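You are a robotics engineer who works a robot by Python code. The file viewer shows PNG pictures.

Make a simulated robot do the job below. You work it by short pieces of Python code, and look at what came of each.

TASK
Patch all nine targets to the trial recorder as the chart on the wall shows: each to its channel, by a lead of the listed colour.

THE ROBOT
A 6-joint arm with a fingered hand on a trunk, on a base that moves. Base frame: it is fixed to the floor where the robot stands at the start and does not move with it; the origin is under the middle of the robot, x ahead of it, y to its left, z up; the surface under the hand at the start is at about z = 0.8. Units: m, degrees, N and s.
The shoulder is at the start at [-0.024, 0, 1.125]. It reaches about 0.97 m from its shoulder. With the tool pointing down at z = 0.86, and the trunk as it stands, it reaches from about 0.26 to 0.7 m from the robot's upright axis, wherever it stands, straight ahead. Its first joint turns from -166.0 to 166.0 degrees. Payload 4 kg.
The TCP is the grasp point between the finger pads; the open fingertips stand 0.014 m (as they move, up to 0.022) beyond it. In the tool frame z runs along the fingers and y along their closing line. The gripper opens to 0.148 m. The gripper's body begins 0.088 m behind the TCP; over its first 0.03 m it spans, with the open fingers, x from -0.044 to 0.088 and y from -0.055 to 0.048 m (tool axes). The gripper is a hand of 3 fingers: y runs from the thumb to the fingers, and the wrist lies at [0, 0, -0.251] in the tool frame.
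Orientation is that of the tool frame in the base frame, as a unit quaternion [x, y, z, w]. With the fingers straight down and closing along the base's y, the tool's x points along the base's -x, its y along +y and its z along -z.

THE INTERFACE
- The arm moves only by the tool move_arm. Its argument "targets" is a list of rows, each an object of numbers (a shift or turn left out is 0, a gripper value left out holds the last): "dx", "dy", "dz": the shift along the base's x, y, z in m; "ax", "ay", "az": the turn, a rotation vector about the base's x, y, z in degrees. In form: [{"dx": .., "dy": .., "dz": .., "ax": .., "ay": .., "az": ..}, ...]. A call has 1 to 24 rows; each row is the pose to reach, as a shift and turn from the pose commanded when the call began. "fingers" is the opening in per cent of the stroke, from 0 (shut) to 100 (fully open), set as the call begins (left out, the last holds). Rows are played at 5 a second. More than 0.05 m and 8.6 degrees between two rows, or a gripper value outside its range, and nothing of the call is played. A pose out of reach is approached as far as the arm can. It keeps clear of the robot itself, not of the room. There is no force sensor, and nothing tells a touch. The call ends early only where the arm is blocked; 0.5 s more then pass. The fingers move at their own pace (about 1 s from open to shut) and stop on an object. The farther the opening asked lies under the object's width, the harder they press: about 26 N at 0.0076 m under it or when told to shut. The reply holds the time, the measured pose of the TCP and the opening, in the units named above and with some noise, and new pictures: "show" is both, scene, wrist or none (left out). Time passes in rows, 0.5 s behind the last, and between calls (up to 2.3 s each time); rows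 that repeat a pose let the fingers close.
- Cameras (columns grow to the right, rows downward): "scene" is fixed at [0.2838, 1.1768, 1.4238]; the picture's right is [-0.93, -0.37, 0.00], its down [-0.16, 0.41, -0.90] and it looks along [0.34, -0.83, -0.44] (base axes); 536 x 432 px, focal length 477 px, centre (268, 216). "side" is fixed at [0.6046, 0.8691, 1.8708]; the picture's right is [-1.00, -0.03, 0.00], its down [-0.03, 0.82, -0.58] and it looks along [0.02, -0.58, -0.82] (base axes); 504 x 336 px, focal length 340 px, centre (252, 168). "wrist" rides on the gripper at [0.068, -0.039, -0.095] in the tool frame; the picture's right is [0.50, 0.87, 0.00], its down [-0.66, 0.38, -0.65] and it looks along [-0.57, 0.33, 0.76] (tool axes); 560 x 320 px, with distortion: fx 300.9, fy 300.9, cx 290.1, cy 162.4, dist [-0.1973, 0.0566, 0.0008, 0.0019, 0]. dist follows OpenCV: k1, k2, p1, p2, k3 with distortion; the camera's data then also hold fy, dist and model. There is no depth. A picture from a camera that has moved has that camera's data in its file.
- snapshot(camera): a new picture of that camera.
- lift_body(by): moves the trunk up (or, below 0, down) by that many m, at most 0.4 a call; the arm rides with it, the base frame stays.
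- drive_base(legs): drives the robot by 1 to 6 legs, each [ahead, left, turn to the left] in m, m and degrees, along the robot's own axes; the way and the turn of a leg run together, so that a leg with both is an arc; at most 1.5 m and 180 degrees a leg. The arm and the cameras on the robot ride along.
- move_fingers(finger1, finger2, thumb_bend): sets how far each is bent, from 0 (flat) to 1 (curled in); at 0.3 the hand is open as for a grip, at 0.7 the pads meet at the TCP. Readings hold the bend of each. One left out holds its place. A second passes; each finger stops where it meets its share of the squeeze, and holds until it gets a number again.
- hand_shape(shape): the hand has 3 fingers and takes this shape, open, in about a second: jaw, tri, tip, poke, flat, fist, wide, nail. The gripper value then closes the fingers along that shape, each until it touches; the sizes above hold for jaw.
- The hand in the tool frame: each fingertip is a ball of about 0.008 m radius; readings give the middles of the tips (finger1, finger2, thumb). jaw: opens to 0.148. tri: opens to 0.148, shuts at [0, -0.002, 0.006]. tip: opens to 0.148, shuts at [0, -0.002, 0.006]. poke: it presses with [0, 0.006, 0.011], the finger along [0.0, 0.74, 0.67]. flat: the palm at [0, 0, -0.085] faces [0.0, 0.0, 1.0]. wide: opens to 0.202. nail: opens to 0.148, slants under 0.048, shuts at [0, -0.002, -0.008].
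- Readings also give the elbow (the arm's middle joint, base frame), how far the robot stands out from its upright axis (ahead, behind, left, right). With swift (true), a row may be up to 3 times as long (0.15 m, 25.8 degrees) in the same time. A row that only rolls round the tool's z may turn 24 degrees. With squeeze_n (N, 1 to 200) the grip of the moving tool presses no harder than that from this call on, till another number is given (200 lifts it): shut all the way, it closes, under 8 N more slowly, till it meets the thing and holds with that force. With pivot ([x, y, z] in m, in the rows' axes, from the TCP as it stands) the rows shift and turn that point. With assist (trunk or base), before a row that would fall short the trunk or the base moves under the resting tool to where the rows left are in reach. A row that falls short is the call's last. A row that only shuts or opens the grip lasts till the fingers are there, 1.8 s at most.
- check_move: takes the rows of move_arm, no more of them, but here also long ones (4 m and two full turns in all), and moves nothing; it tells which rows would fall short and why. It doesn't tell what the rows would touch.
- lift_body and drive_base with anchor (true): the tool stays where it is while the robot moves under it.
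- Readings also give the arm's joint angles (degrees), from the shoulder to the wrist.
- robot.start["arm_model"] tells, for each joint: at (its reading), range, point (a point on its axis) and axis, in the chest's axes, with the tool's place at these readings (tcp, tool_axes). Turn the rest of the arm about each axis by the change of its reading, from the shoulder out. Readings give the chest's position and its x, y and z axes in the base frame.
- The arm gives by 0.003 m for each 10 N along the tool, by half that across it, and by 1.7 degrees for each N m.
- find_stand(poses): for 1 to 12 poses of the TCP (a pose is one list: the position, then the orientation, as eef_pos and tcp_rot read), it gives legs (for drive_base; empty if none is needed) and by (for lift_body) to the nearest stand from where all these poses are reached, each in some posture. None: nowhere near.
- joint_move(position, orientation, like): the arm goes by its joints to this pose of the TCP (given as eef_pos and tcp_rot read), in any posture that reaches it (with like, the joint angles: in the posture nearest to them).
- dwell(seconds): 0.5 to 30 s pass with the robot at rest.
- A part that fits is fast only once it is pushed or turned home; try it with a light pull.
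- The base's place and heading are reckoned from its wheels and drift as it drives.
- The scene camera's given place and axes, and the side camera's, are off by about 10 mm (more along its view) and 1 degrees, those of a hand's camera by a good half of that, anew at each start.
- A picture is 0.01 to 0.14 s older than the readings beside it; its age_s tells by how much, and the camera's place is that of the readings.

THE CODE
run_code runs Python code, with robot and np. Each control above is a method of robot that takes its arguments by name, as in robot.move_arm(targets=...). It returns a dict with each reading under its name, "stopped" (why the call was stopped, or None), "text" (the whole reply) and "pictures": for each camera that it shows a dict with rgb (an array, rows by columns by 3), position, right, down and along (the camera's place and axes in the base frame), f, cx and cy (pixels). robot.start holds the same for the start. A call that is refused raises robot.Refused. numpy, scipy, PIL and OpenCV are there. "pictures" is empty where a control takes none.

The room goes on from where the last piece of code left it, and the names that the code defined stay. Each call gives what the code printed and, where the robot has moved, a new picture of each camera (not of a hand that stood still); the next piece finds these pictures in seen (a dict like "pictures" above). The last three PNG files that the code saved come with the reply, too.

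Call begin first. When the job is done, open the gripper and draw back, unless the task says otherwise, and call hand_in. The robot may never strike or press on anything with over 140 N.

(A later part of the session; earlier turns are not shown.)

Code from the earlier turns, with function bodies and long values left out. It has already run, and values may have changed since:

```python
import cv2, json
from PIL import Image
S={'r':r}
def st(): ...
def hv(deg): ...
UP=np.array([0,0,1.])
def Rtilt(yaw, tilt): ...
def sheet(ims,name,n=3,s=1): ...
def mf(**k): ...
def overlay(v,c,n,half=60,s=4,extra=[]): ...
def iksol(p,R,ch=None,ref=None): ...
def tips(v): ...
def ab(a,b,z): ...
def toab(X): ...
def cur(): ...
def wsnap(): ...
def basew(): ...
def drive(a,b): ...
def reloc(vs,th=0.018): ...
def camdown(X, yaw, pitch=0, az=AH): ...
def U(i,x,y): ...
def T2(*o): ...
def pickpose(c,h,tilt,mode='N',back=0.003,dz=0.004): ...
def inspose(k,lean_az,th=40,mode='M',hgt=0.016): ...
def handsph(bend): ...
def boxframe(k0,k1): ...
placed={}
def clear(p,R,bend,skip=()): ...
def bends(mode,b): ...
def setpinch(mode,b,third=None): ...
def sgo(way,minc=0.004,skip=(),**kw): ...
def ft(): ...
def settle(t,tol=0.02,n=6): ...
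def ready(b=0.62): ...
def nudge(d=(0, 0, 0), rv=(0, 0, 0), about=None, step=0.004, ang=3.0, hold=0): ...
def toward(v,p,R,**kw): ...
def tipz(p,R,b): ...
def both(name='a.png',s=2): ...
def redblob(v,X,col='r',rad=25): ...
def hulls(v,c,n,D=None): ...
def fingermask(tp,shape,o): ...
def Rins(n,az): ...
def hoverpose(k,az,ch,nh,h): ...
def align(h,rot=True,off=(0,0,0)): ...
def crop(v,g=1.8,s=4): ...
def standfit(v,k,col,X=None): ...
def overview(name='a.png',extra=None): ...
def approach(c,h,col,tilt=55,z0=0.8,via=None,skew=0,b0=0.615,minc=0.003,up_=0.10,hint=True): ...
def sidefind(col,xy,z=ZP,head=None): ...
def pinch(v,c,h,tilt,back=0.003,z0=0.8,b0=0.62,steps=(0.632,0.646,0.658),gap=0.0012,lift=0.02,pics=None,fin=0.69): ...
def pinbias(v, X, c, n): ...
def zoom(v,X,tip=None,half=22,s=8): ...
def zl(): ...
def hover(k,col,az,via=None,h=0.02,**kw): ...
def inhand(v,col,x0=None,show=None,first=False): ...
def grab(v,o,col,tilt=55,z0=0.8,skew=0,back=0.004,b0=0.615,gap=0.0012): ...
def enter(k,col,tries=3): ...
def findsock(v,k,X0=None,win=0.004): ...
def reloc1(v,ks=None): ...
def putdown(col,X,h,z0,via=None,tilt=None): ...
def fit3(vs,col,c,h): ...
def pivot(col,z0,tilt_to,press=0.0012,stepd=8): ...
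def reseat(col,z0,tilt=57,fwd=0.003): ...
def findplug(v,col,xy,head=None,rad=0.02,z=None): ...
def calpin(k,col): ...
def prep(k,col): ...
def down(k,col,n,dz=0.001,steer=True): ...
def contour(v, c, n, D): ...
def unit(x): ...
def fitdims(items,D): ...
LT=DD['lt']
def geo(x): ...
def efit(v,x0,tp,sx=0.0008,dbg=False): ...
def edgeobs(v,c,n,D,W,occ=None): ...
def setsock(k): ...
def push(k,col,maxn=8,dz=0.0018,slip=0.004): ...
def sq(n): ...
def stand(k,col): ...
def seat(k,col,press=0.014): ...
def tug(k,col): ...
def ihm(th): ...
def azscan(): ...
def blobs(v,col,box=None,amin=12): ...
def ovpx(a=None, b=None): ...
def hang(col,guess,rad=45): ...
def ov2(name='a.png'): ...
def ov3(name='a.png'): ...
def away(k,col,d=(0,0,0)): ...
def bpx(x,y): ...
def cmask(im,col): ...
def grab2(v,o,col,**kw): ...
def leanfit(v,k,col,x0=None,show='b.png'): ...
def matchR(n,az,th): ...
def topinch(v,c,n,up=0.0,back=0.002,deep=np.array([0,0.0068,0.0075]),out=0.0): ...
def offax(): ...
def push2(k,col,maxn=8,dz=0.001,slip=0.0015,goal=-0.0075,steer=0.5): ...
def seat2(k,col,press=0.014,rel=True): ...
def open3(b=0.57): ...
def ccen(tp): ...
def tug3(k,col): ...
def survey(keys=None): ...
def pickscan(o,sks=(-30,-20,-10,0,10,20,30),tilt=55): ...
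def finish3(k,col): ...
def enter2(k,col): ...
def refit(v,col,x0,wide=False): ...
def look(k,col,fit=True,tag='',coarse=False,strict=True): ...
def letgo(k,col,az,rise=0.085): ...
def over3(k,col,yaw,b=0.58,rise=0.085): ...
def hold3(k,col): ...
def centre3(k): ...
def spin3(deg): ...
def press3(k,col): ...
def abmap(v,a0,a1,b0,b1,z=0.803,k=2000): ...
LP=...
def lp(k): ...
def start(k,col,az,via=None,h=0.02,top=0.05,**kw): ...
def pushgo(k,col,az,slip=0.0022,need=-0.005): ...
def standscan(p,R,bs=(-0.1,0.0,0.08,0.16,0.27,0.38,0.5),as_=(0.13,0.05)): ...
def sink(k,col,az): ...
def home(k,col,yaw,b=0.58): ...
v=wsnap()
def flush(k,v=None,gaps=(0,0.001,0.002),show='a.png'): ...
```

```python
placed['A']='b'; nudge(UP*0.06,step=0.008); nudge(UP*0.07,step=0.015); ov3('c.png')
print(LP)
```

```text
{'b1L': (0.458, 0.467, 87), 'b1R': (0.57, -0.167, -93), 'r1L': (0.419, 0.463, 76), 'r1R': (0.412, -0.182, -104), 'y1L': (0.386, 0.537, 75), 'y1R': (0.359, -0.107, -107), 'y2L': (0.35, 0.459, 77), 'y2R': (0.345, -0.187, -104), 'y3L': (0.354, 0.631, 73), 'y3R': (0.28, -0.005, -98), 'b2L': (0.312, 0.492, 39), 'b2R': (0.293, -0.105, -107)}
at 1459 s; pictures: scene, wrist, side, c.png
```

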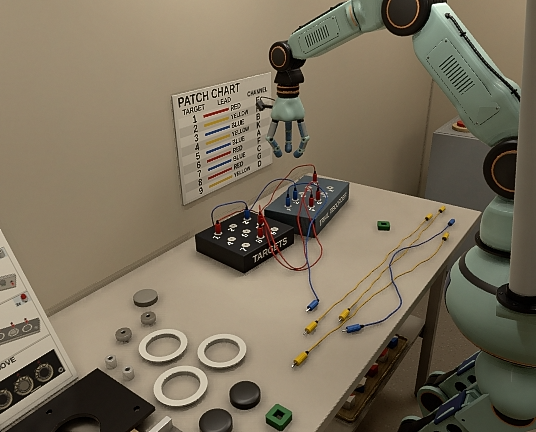

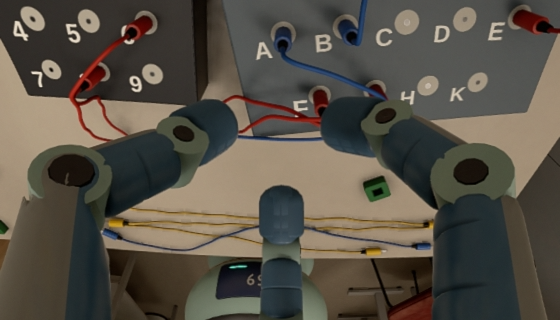

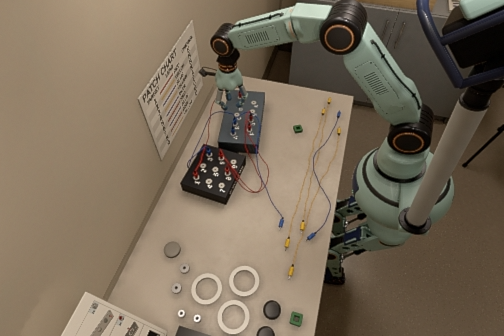

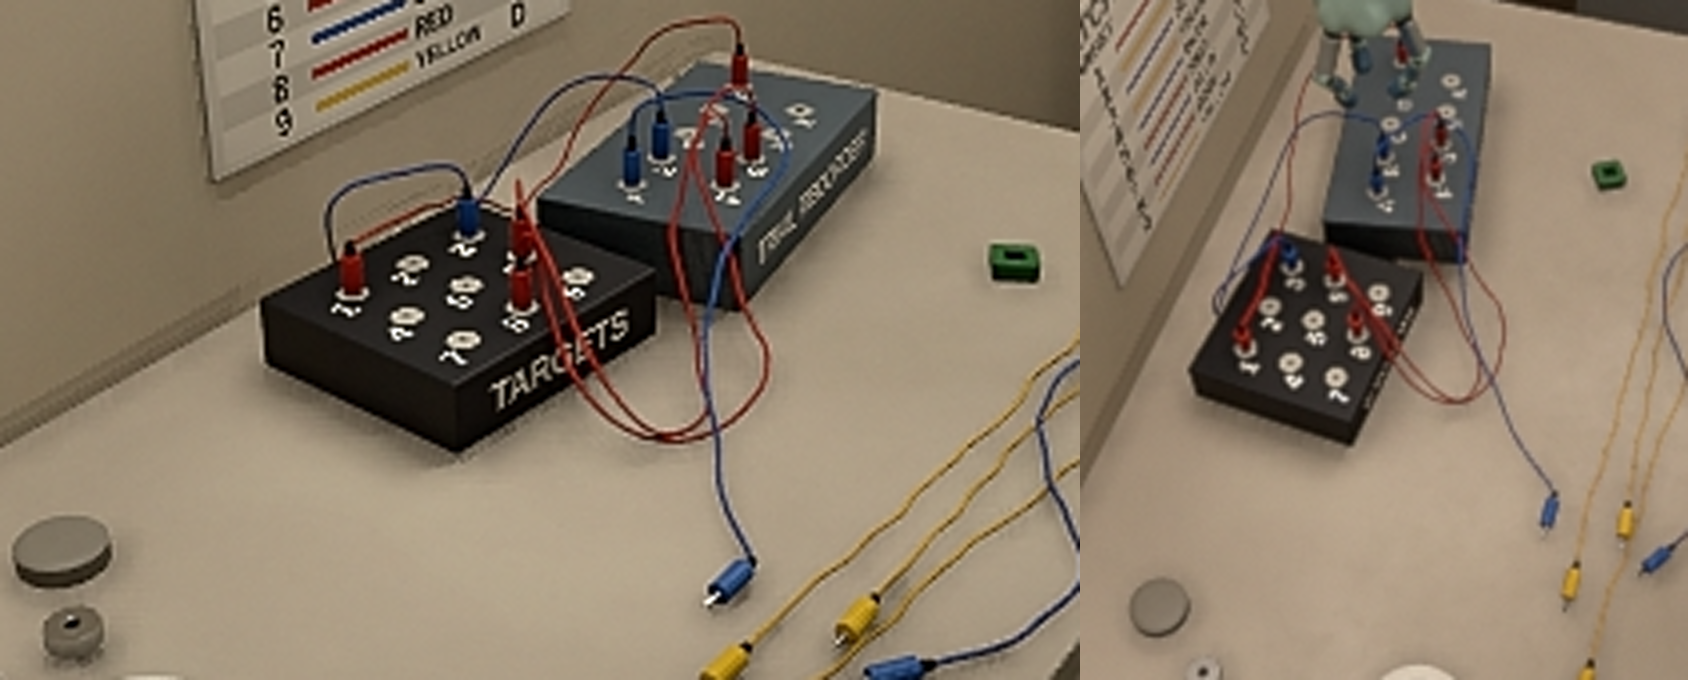

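```python
o=sidefind('b',ab(0.42,0.465,0.806)); print(o,toab(o[0]))
sgo([(ab(0.60,0.20,1.08),Rtilt(100,0))]); ready(0.615)
drive(0.135,0.45); st()
v=wsnap(); reloc1(v); pickscan(o)
```

```text
(array([0.5251, 0.3455, 0.806 ]), np.float64(84.97025510592903)) [0.4227 0.4652 0.806 ]
drive [[6.069400396246053e-05, 0.2285780827686374, 0]] None (array([0.1349, 0.4464]), np.float64(-14.442448612459653))
pos [0.6873, 0.2562, 1.0782] q [2.9, 13.5, 0.0, 97.1, 0.4, 61.9, 62.5] w 0.0368 [0.61, 0.61, 1.0] [[0.0218, 0.0125, 0.0061], [-0.0221, 0.0133, 0.0061], [-0.0005, 0.0277, -0.038]] base [0.2428, 0.3967, -14.7] t 1468.0
reloc 2 [-1.1 -0.1  0. ]
-30 [ 34.  48. 136.  84.  57. -13.] True {}
-20 [ 32.  48. 131.  72.  57.  -7.] True {}
-10 [ 30.  48. 125.  62.  58.  -2.] True {}
0 [ 27.  48. 120.  53.  61.   2.] True {}
10 [ 24.  49. 115.  45.  64.   5.] True {}
20 [ 21.  50. 110.  37.  67.   7.] True {}
30 [ 17.  51. 105.  30.  70.   7.] True {}
at 1468 s; pictures: scene, wrist, side
```

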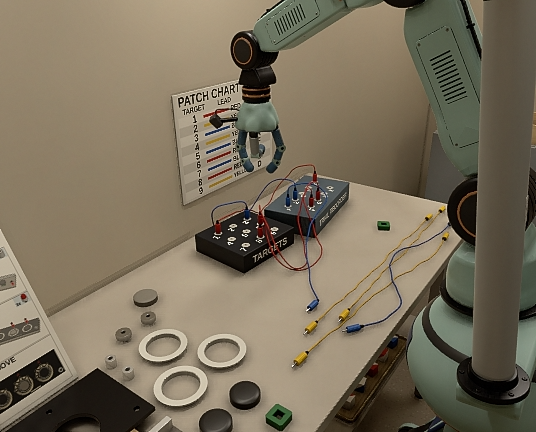

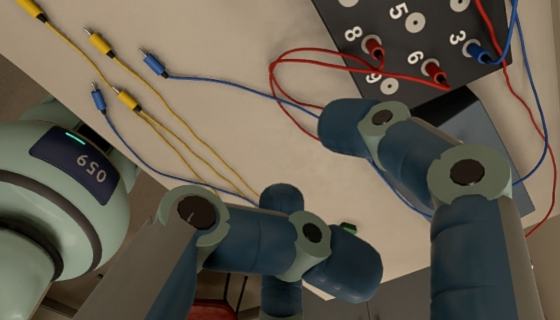

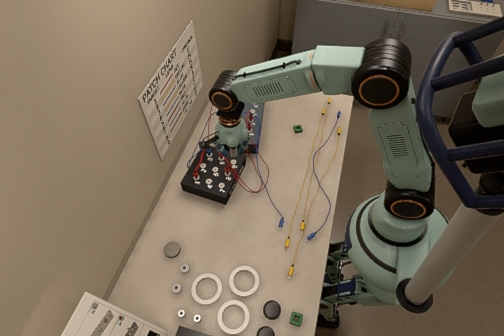

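```python
o1=findplug(v,'b',o[0],None,z=0.806); print(o1,toab(o1[0]))
v,o=approach(o1[0],o1[1],'b',via=[(ab(0.47,0.42,1.05),None)],skew=0,up_=0.12)
```

```text
(array([0.529 , 0.3495, 0.806 ]), np.float64(78.02935979392288)) [0.4254 0.47   0.806 ]
off by [ 0.0005  0.002  -0.0024] 0.1
pos [0.5307, 0.3444, 0.8286] q [28.1, 46.7, 0.0, 124.3, 59.8, 59.1, 0.1] w 0.0366 [0.61, 0.61, 0.99] [[0.0218, 0.0125, 0.0061], [-0.0221, 0.0133, 0.0061], [-0.0005, 0.0277, -0.038]] base [0.2429, 0.3971, -14.7] t 1473.2
plug (array([0.5273, 0.3505, 0.806 ]), np.float64(74.70268534794815)) {'table': -0.0021}
at 1473 s; pictures: scene, wrist, side, b.png
```

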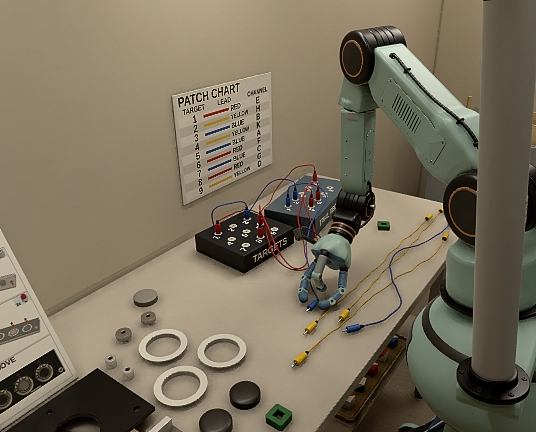

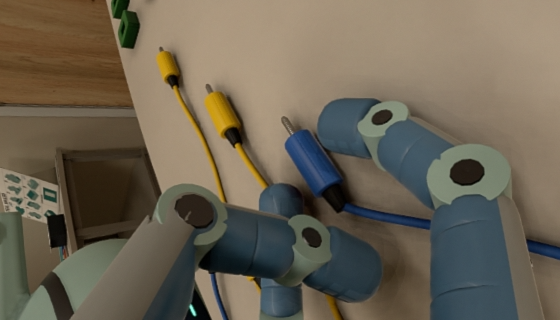

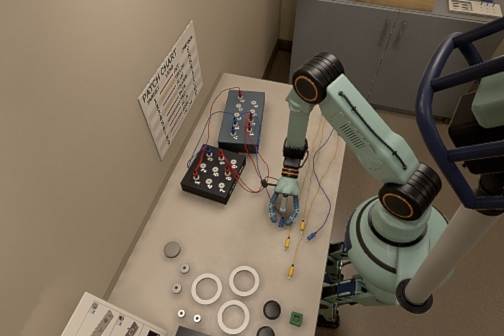

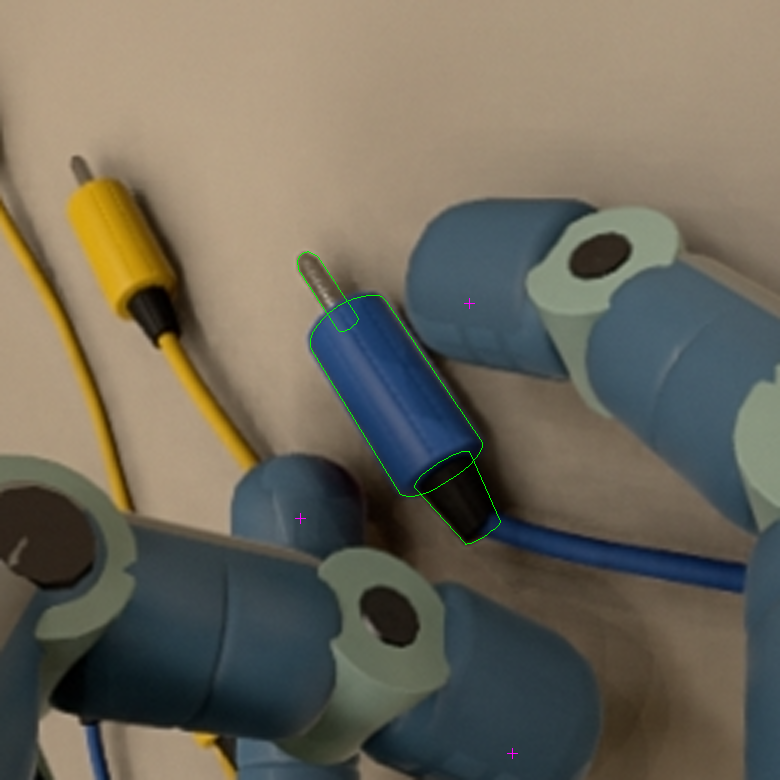

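```python
mf(finger1=0.625,finger2=0.625); v=wsnap(); o=findplug(v,'b',o[0],o[1],z=0.806); print(o)
ok=grab2(v,o,'b',skew=0,back=0.002,gap=0.0007,b0=0.625); print(offax())
```

```text
(array([0.5274, 0.3505, 0.806 ]), np.float64(73.99886534834937))
[[ 19.6  11.8   6.1 -20.4  12.1   6.2]
 [ 18.6  10.2   6.2 -17.9  10.    5.6]
 [ 17.1   8.7   5.9 -16.    9.4   6.1]
 [ 14.5   8.2   6.2 -15.2   9.4   6. ]
 [ 10.9   4.9   7.5 -13.2   6.3   8.1]
 [  5.7   4.3   4.6  -6.6   5.9   5.8]]
in hand [-0.0015  0.0199  0.02  ] [35.1 -0.9] tips along -0.0036 off axis 0.0206 sep 0.0125
Traceback (most recent call last):
  File "code142", line 3, in grab2
    v=wsnap(); S['ih']=efit(v,S['ih'][2],S['r']['fingertips'],dbg=True); print(ok,S['ih'][0],S['ih'][2][3:]*2,S['efit']); Image.fromarray(S['dbg']).save('b.png'); return ok
                       ~~~~^^^^^^^^^^^^^^^^^^^^^^^^^^^^^^^^^^^^^^^^^^^^
  File "code89", line 10, in efit
    ob=edgeobs(q,*geo(x),DD,W,occ)
  File "code90", line 4, in edgeobs
    u,nn,wt,lab=_eo(v,c,n,D,W,occ); wt=wt*(lab!=6)*np.where(lab==2,0.6,1); return u,nn,wt,lab
                ~~~^^^^^^^^^^^^^^^
  File "code88", line 27, in edgeobs
    if occ is not None and occ[int(u[i][1]+.5),int(u[i][0]+.5)]: continue
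                           ~~~^^^^^^^^^^^^^^^^^^^^^^^^^^^^^^^^^
IndexError: index 1173 is out of bounds for axis 0 with size 320
at 1483 s; pictures: scene, wrist, side, b.png, a.png
```

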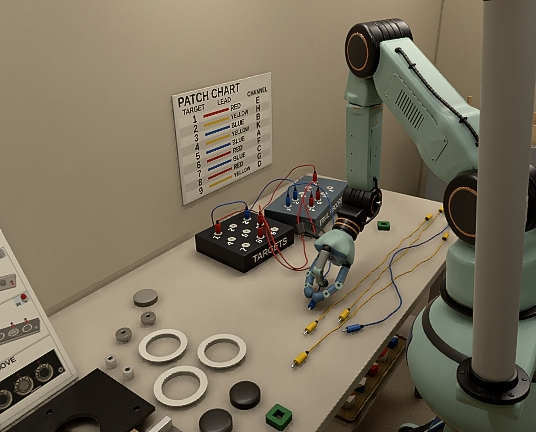

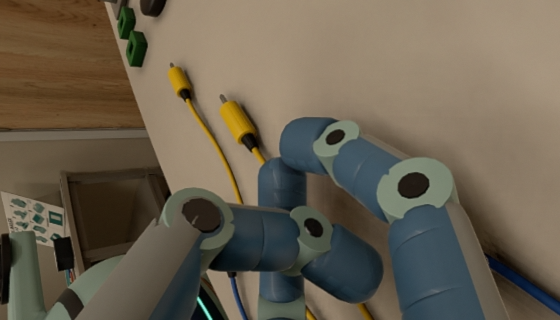

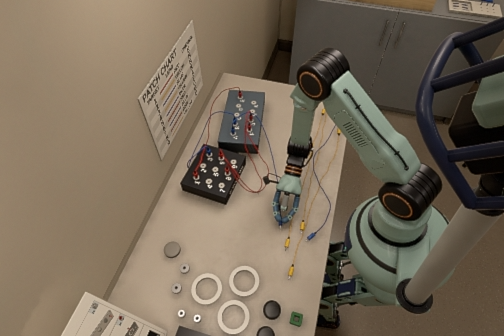

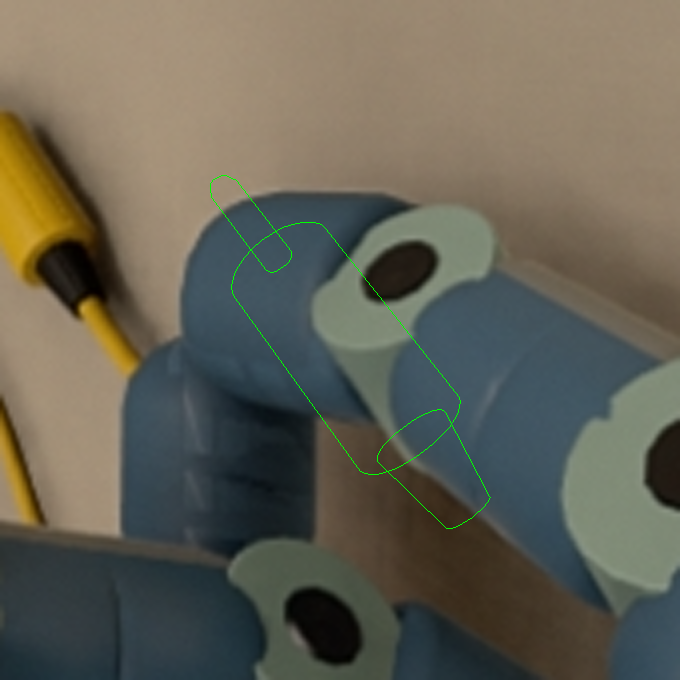

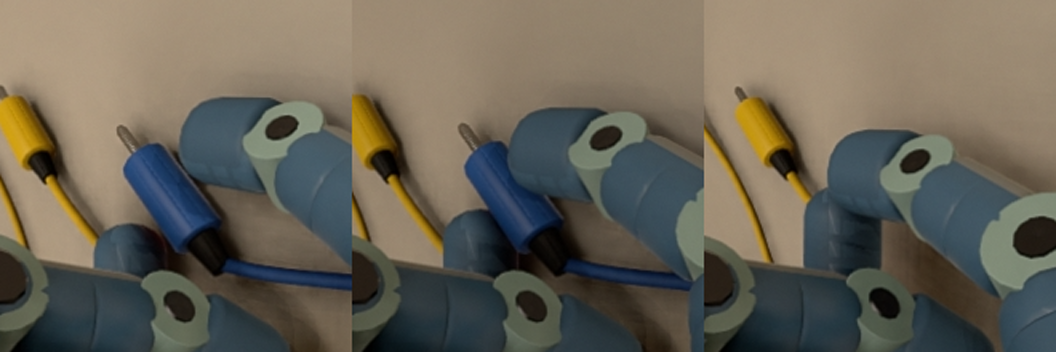

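```python
mf(finger1=0.615,finger2=0.615); v=wsnap(); o2=findplug(v,'b',o[0],o[1],z=0.806); print(o2)
if o2: Image.fromarray(overlay(v,o2[0],hv(o2[1]),half=130,s=3,extra=tips(v))).save('b.png')
print(S['T']); st()
```

```text
(array([0.5286, 0.3448, 0.806 ]), np.float64(88.56006888067418))
[-0.0005  0.001   0.0004  0.0045]
pos [0.5295, 0.3439, 0.8415] q [29.4, 44.5, 0.0, 127.3, 62.7, 59.0, -0.4] w 0.0399 [0.61, 0.61, 1.0] [[0.0219, 0.0131, 0.0063], [-0.0212, 0.0119, 0.0064], [0.0, 0.0264, -0.0424]] base [0.2429, 0.3971, -14.7] t 1483.8
at 1484 s; pictures: scene, wrist, side, b.png
```

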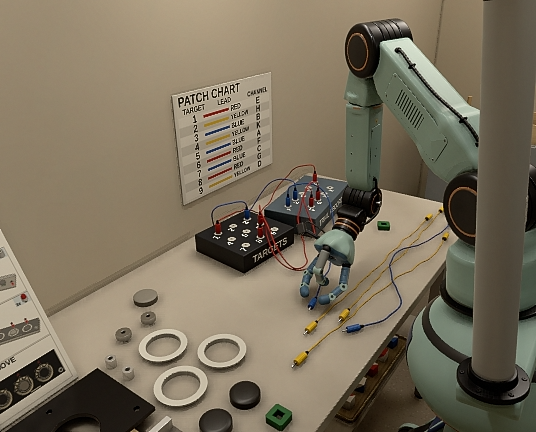

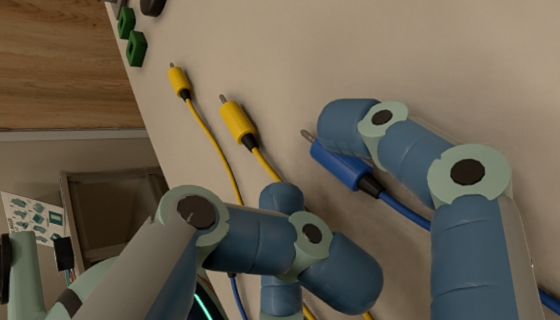

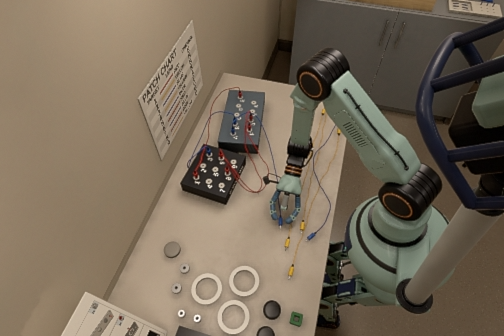

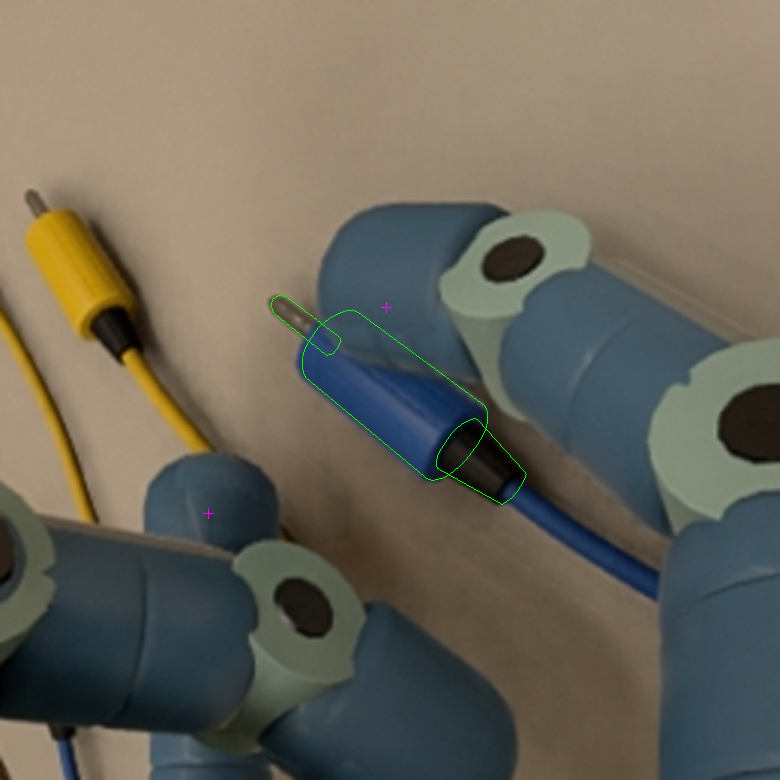

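```python
def grab2(v,o,col,**kw):
    ok=grab(v,o,col,**kw)
    if not ok: print('GRAB NOT OK'); return ok
    v=wsnap(); S['ih']=efit(v,S['ih'][2],S['r']['fingertips'],dbg=True); print(ok,S['ih'][0],S['ih'][2][3:]*2,S['efit']); Image.fromarray(S['dbg']).save('b.png'); return ok
v,o=approach(o2[0],o2[1],'b',skew=0,up_=0.018,b0=0.622)
ok=grab2(v,o,'b',skew=0,back=0.002,gap=-0.0003,b0=0.622); print(offax())
```

```text
pos [0.5308, 0.3372, 0.8298] q [25.7, 47.6, 0.0, 117.5, 49.0, 62.6, 4.5] w 0.0361 [0.62, 0.62, 1.0] [[0.0201, 0.0122, 0.0061], [-0.0201, 0.0116, 0.0065], [-0.0002, 0.0297, -0.0382]] base [0.2429, 0.3971, -14.7] t 1486.0
plug (array([0.5287, 0.3451, 0.806 ]), np.float64(88.34320249058294)) {'table': -0.0021}
[[ 20.1  12.2   6.1 -20.1  11.6   6.5]
 [ 18.1  11.2   5.6 -17.7  10.7   5.7]
 [ 17.   10.6   6.1 -15.    9.6   5.8]
 [ 15.2   9.3   6.4 -14.3   8.    6.5]
 [ 12.9   6.    9.4 -11.6   6.8   8.4]
 [ 13.    7.5   8.7 -11.6   6.8   8.4]]
in hand [0.0003 0.009  0.0136] [35.5  0.7] tips along -0.003 off axis 0.0045 sep 0.0246
True [0.0012 0.0084 0.0126] [34.2261 -0.2063] {'sd': np.float64(0.0002709100086686105), 'n': 43, 'tot': 44}
(np.float64(3.3), np.float64(2.6), np.float64(24.6))
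at 1494 s; pictures: scene, wrist, side, a.png, b.png
```

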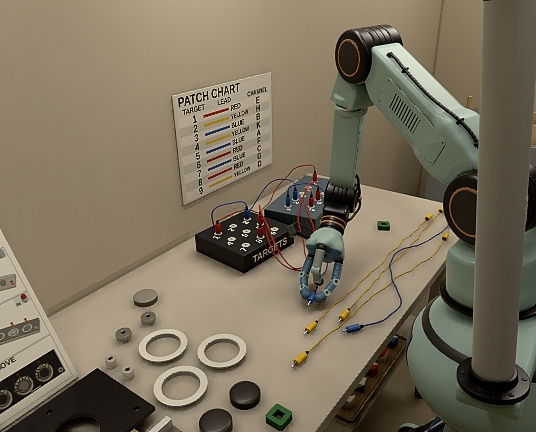

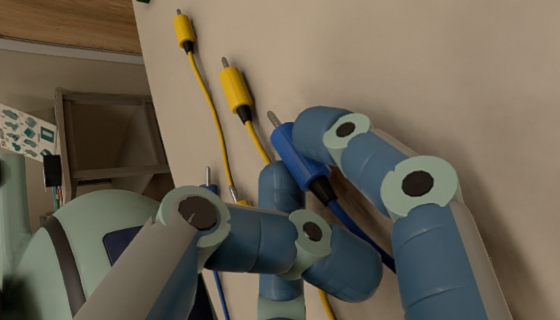

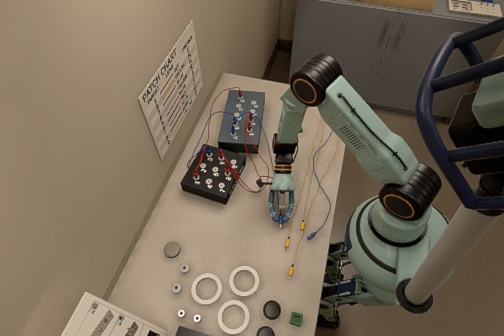

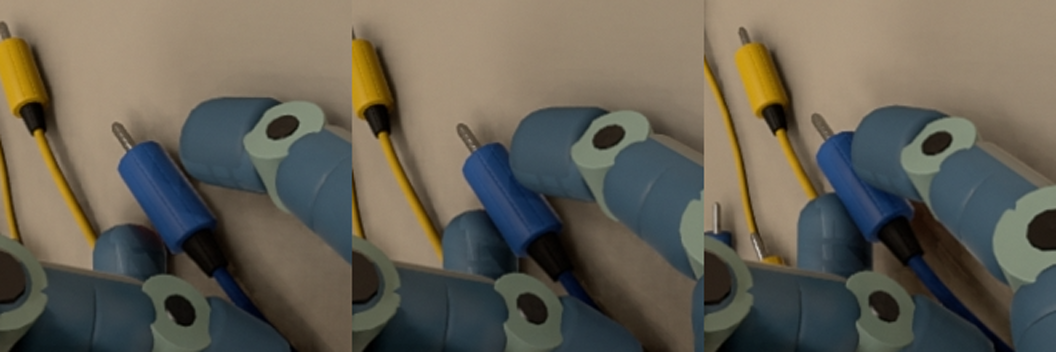

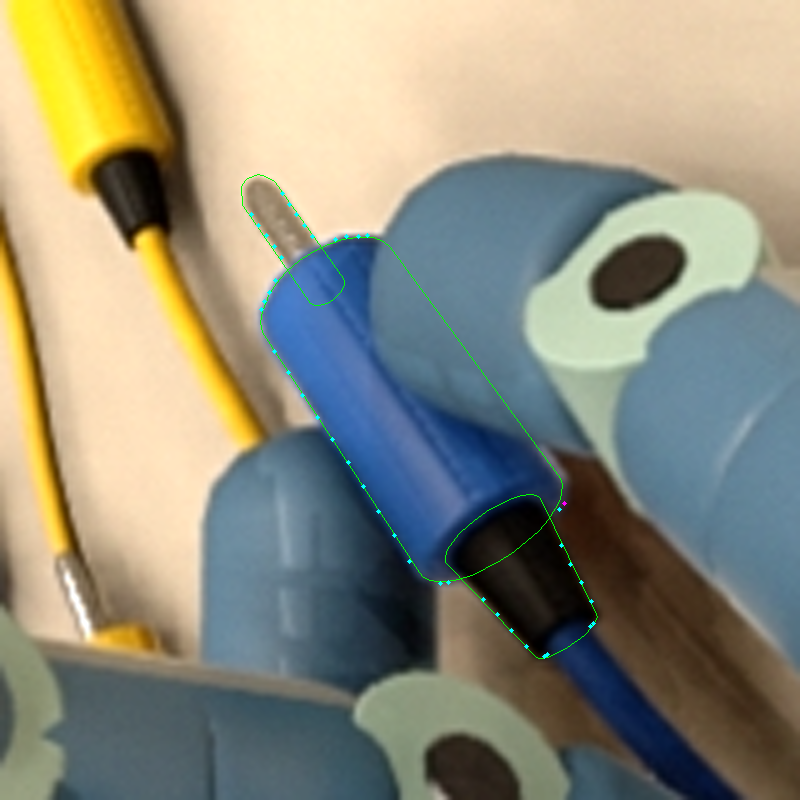

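```python
R=Rins(S['ih'][1],110)
for z in (1.2,1.25,1.3,1.35):
    print(z,iksol(ab(0.62,0.30,z),R),iksol(ab(0.78,0.25,z),R))
sgo([(cur()[0]+UP*0.05,None)],step=0.015)
sgo([(ab(0.47,0.40,1.0),None),(ab(0.55,0.33,1.15),R)],step=0.025); st(); ov3('a.png')
```

```text
1.2 (array([  4.5438,   1.4398, 100.6824, -32.897 ,  52.1319,  67.9576]), True) (array([  8.3755,  28.5447,  59.7058, -26.6385,  62.3129,  55.8306]), True)
1.25 (array([  4.6221,   0.181 ,  93.9222, -29.9872,  58.9382,  62.807 ]), True) (array([  8.4764,  29.5105,  49.7547, -24.874 ,  70.3664,  51.4729]), True)
1.3 (array([  4.7028,  -0.0058,  85.9086, -27.8828,  66.08  ,  58.2581]), True) (array([  8.5798,  33.554 ,  33.9479, -23.5879,  81.0592,  46.4055]), True)
1.35 (array([  4.7864,   0.9889,  76.3443, -26.4087,  73.6714,  54.019 ]), True) (array([  8.6803,  42.5973,   8.2624, -22.9229,  96.1713,  39.7958]), False)
pos [0.6164, 0.1798, 1.1485] q [0.1, -6.7, 0.0, 119.4, -40.0, 45.8, 81.0] w 0.0381 [0.65, 0.65, 1.0] [[0.013, 0.0075, 0.0087], [-0.0118, 0.0077, 0.0087], [-0.0005, 0.0291, -0.0384]] base [0.2429, 0.3971, -14.7] t 1501.3
at 1501 s; pictures: scene, wrist, side, a.png
```

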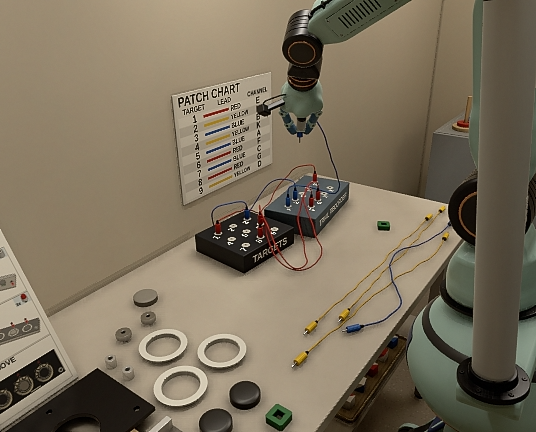

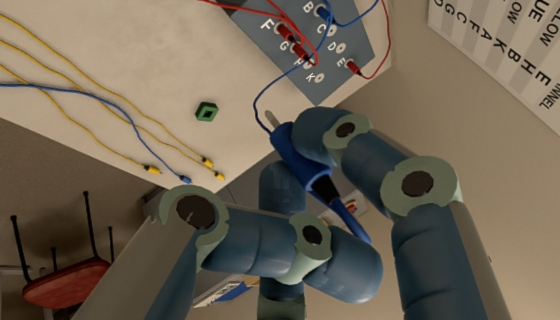

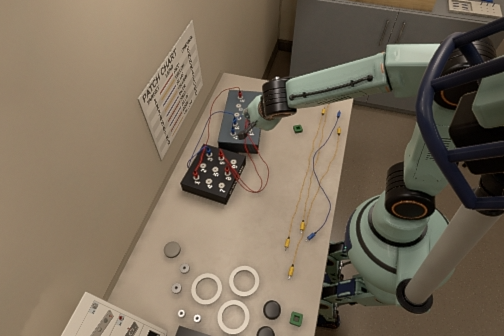

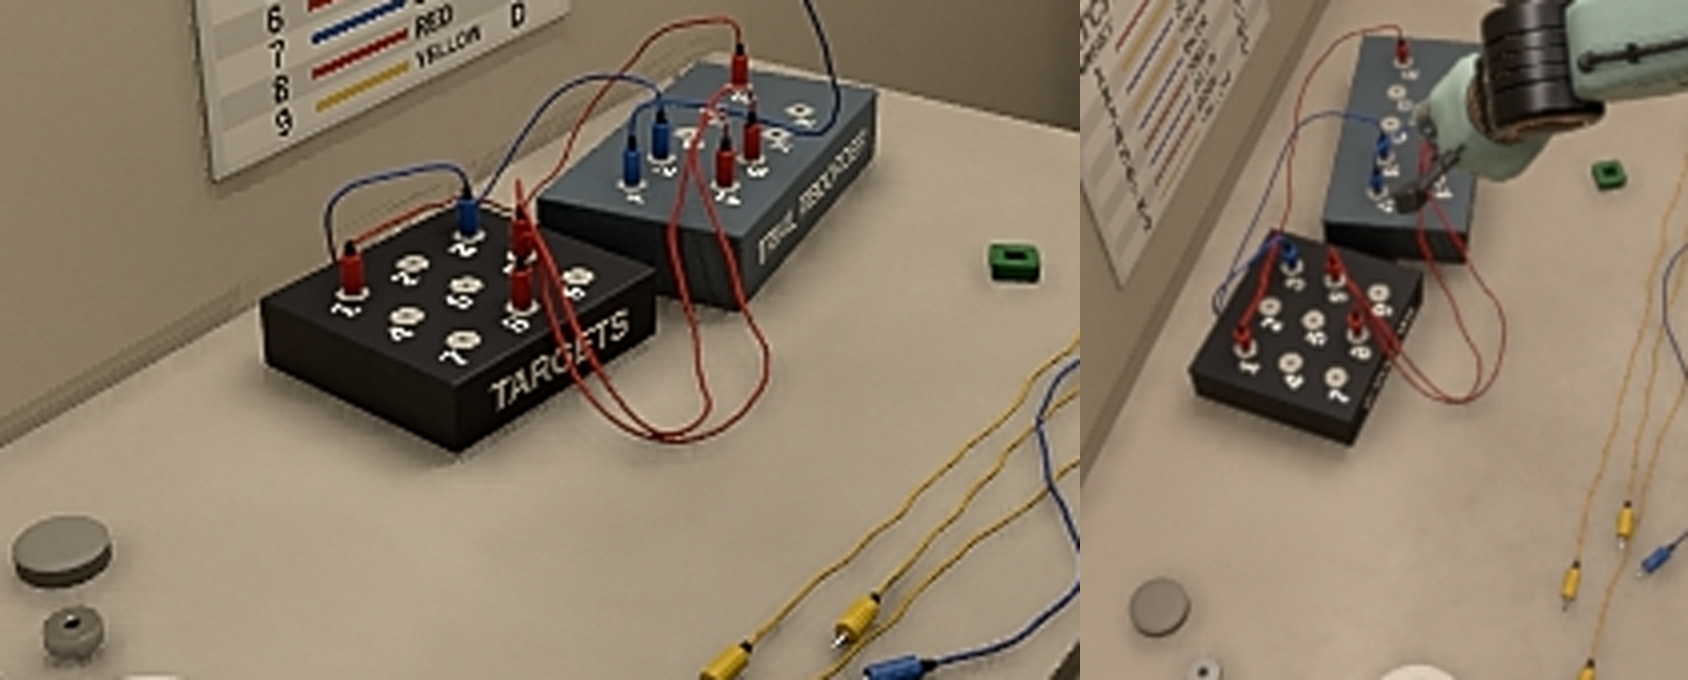

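```python
sgo([(ab(0.62,0.27,1.27),R)],step=0.015); st(); ov3('a.png')
v=wsnap(); ih=refit(v,'b',S['ih'][2],wide=True); print(ih[0],ih[2][3:]*2,S['efit']); Image.fromarray(cv2.resize(v['rgb'],None,fx=2,fy=2)).save('b.png')
```

```text
pos [0.6665, 0.1031, 1.2708] q [9.1, 0.4, 0.0, 90.3, -27.0, 59.8, 56.4] w 0.0381 [0.65, 0.65, 1.0] [[0.0112, 0.0075, 0.0086], [-0.0118, 0.0077, 0.0087], [0.0001, 0.0279, -0.0375]] base [0.2429, 0.3971, -14.7] t 1503.9
[0.0014 0.0087 0.0129] [39.698   0.0277] {'sd': np.float64(0.0004868002084388045), 'n': 40, 'tot': 42}
at 1504 s; pictures: scene, wrist, side, a.png, b.png
```

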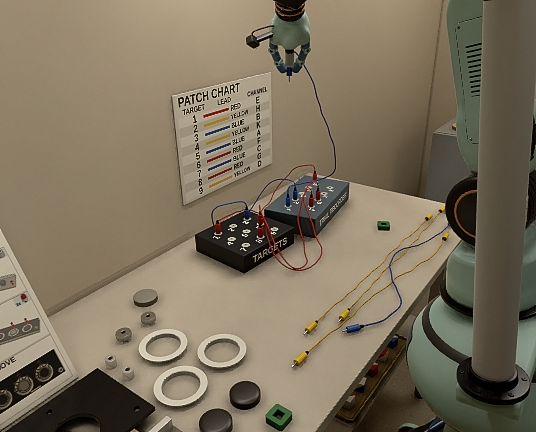

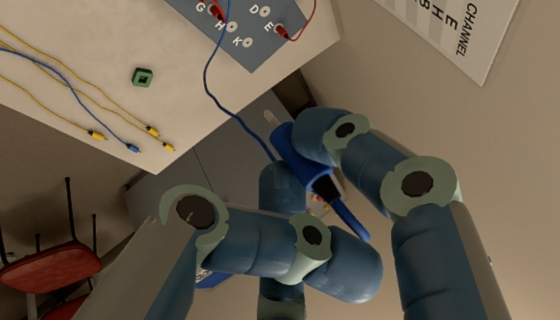

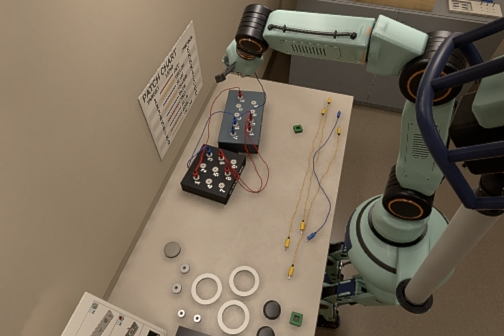

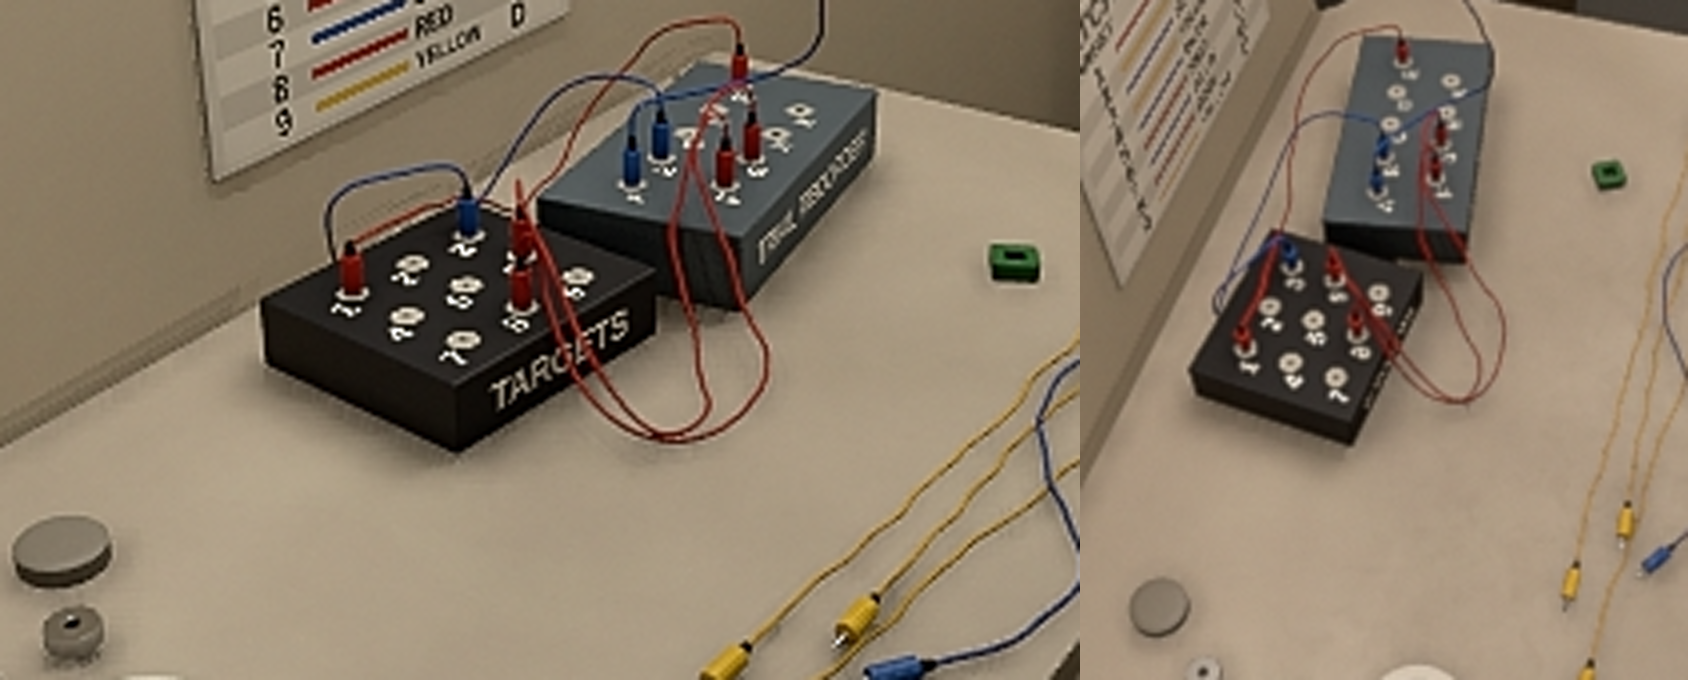

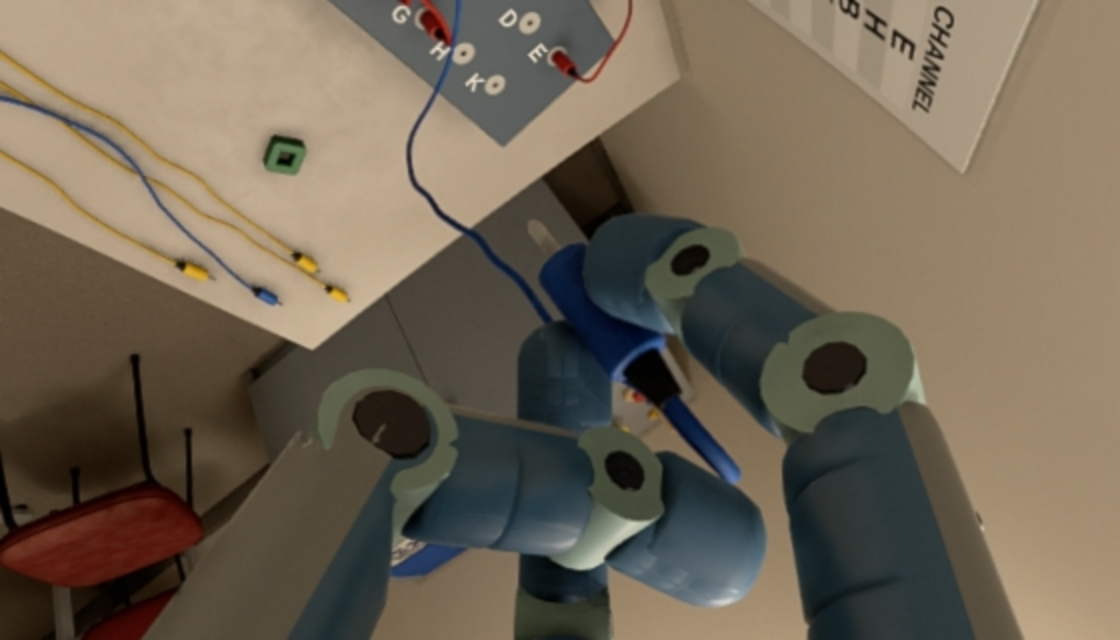

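```python
S['ih']=ih; R=Rins(S['ih'][1],135)
print(iksol(ab(0.79,0.40,1.22),R),clear(ab(0.79,0.40,1.22),R,S['r']['bend']))
sgo([(ab(0.72,0.33,1.27),R),(ab(0.80,0.42,1.22),R)],step=0.015); st(); ov3('a.png')
```

```text
(array([ -3.8803,  18.6878,  74.9642, -29.5905,  48.1709,  48.1866]), True) {}
pos [0.8823, 0.2032, 1.2186] q [-6.2, 21.1, 0.0, 71.4, -30.9, 50.4, 50.0] w 0.038 [0.65, 0.65, 1.0] [[0.0112, 0.0075, 0.0086], [-0.0118, 0.0077, 0.0087], [0.0001, 0.0279, -0.0375]] base [0.2429, 0.3971, -14.7] t 1507.9
at 1508 s; pictures: scene, wrist, side, a.png
```

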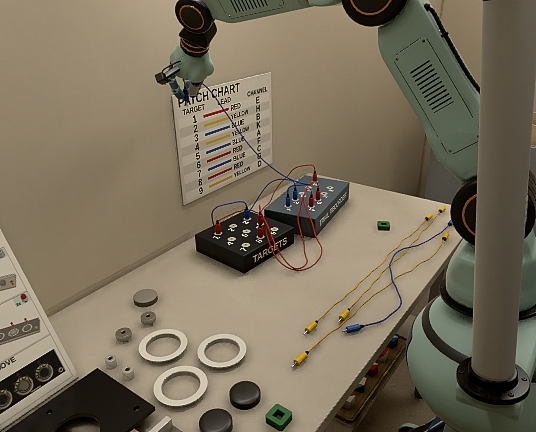

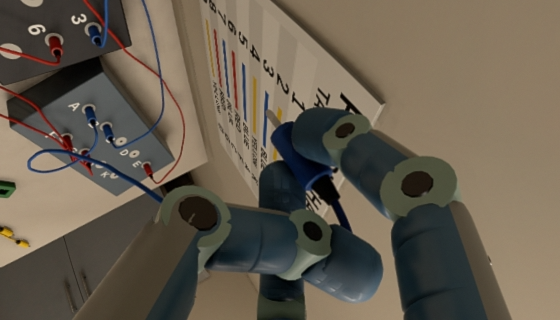

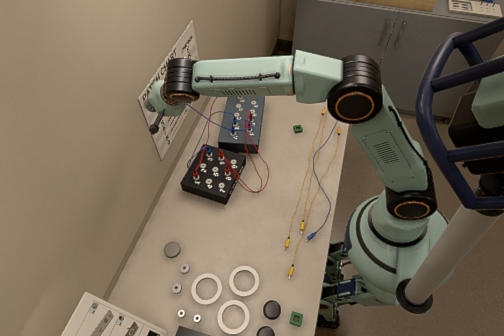

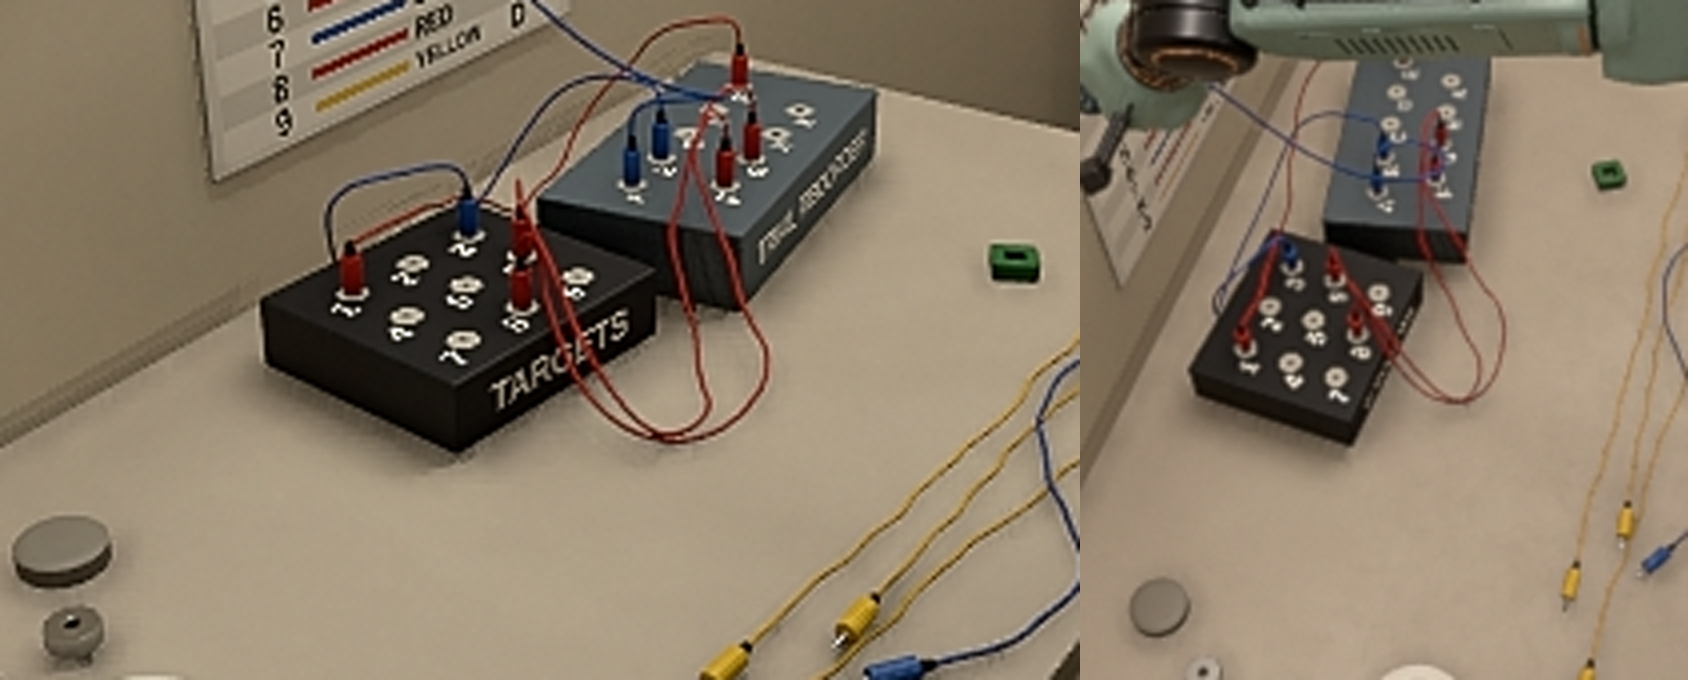

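```python
sgo([(ab(0.80,0.44,1.12),R),(ab(0.80,0.40,1.04),R)],step=0.012); st(); ov3('a.png')
```

```text
pos [0.8747, 0.1833, 1.04] q [-3.7, 28.8, 0.0, 89.2, -49.6, 28.9, 72.9] w 0.038 [0.65, 0.65, 1.0] [[0.0112, 0.0075, 0.0086], [-0.0118, 0.0077, 0.0087], [-0.0001, 0.0285, -0.0383]] base [0.2429, 0.3971, -14.7] t 1511.8
at 1512 s; pictures: scene, wrist, side, a.png
```

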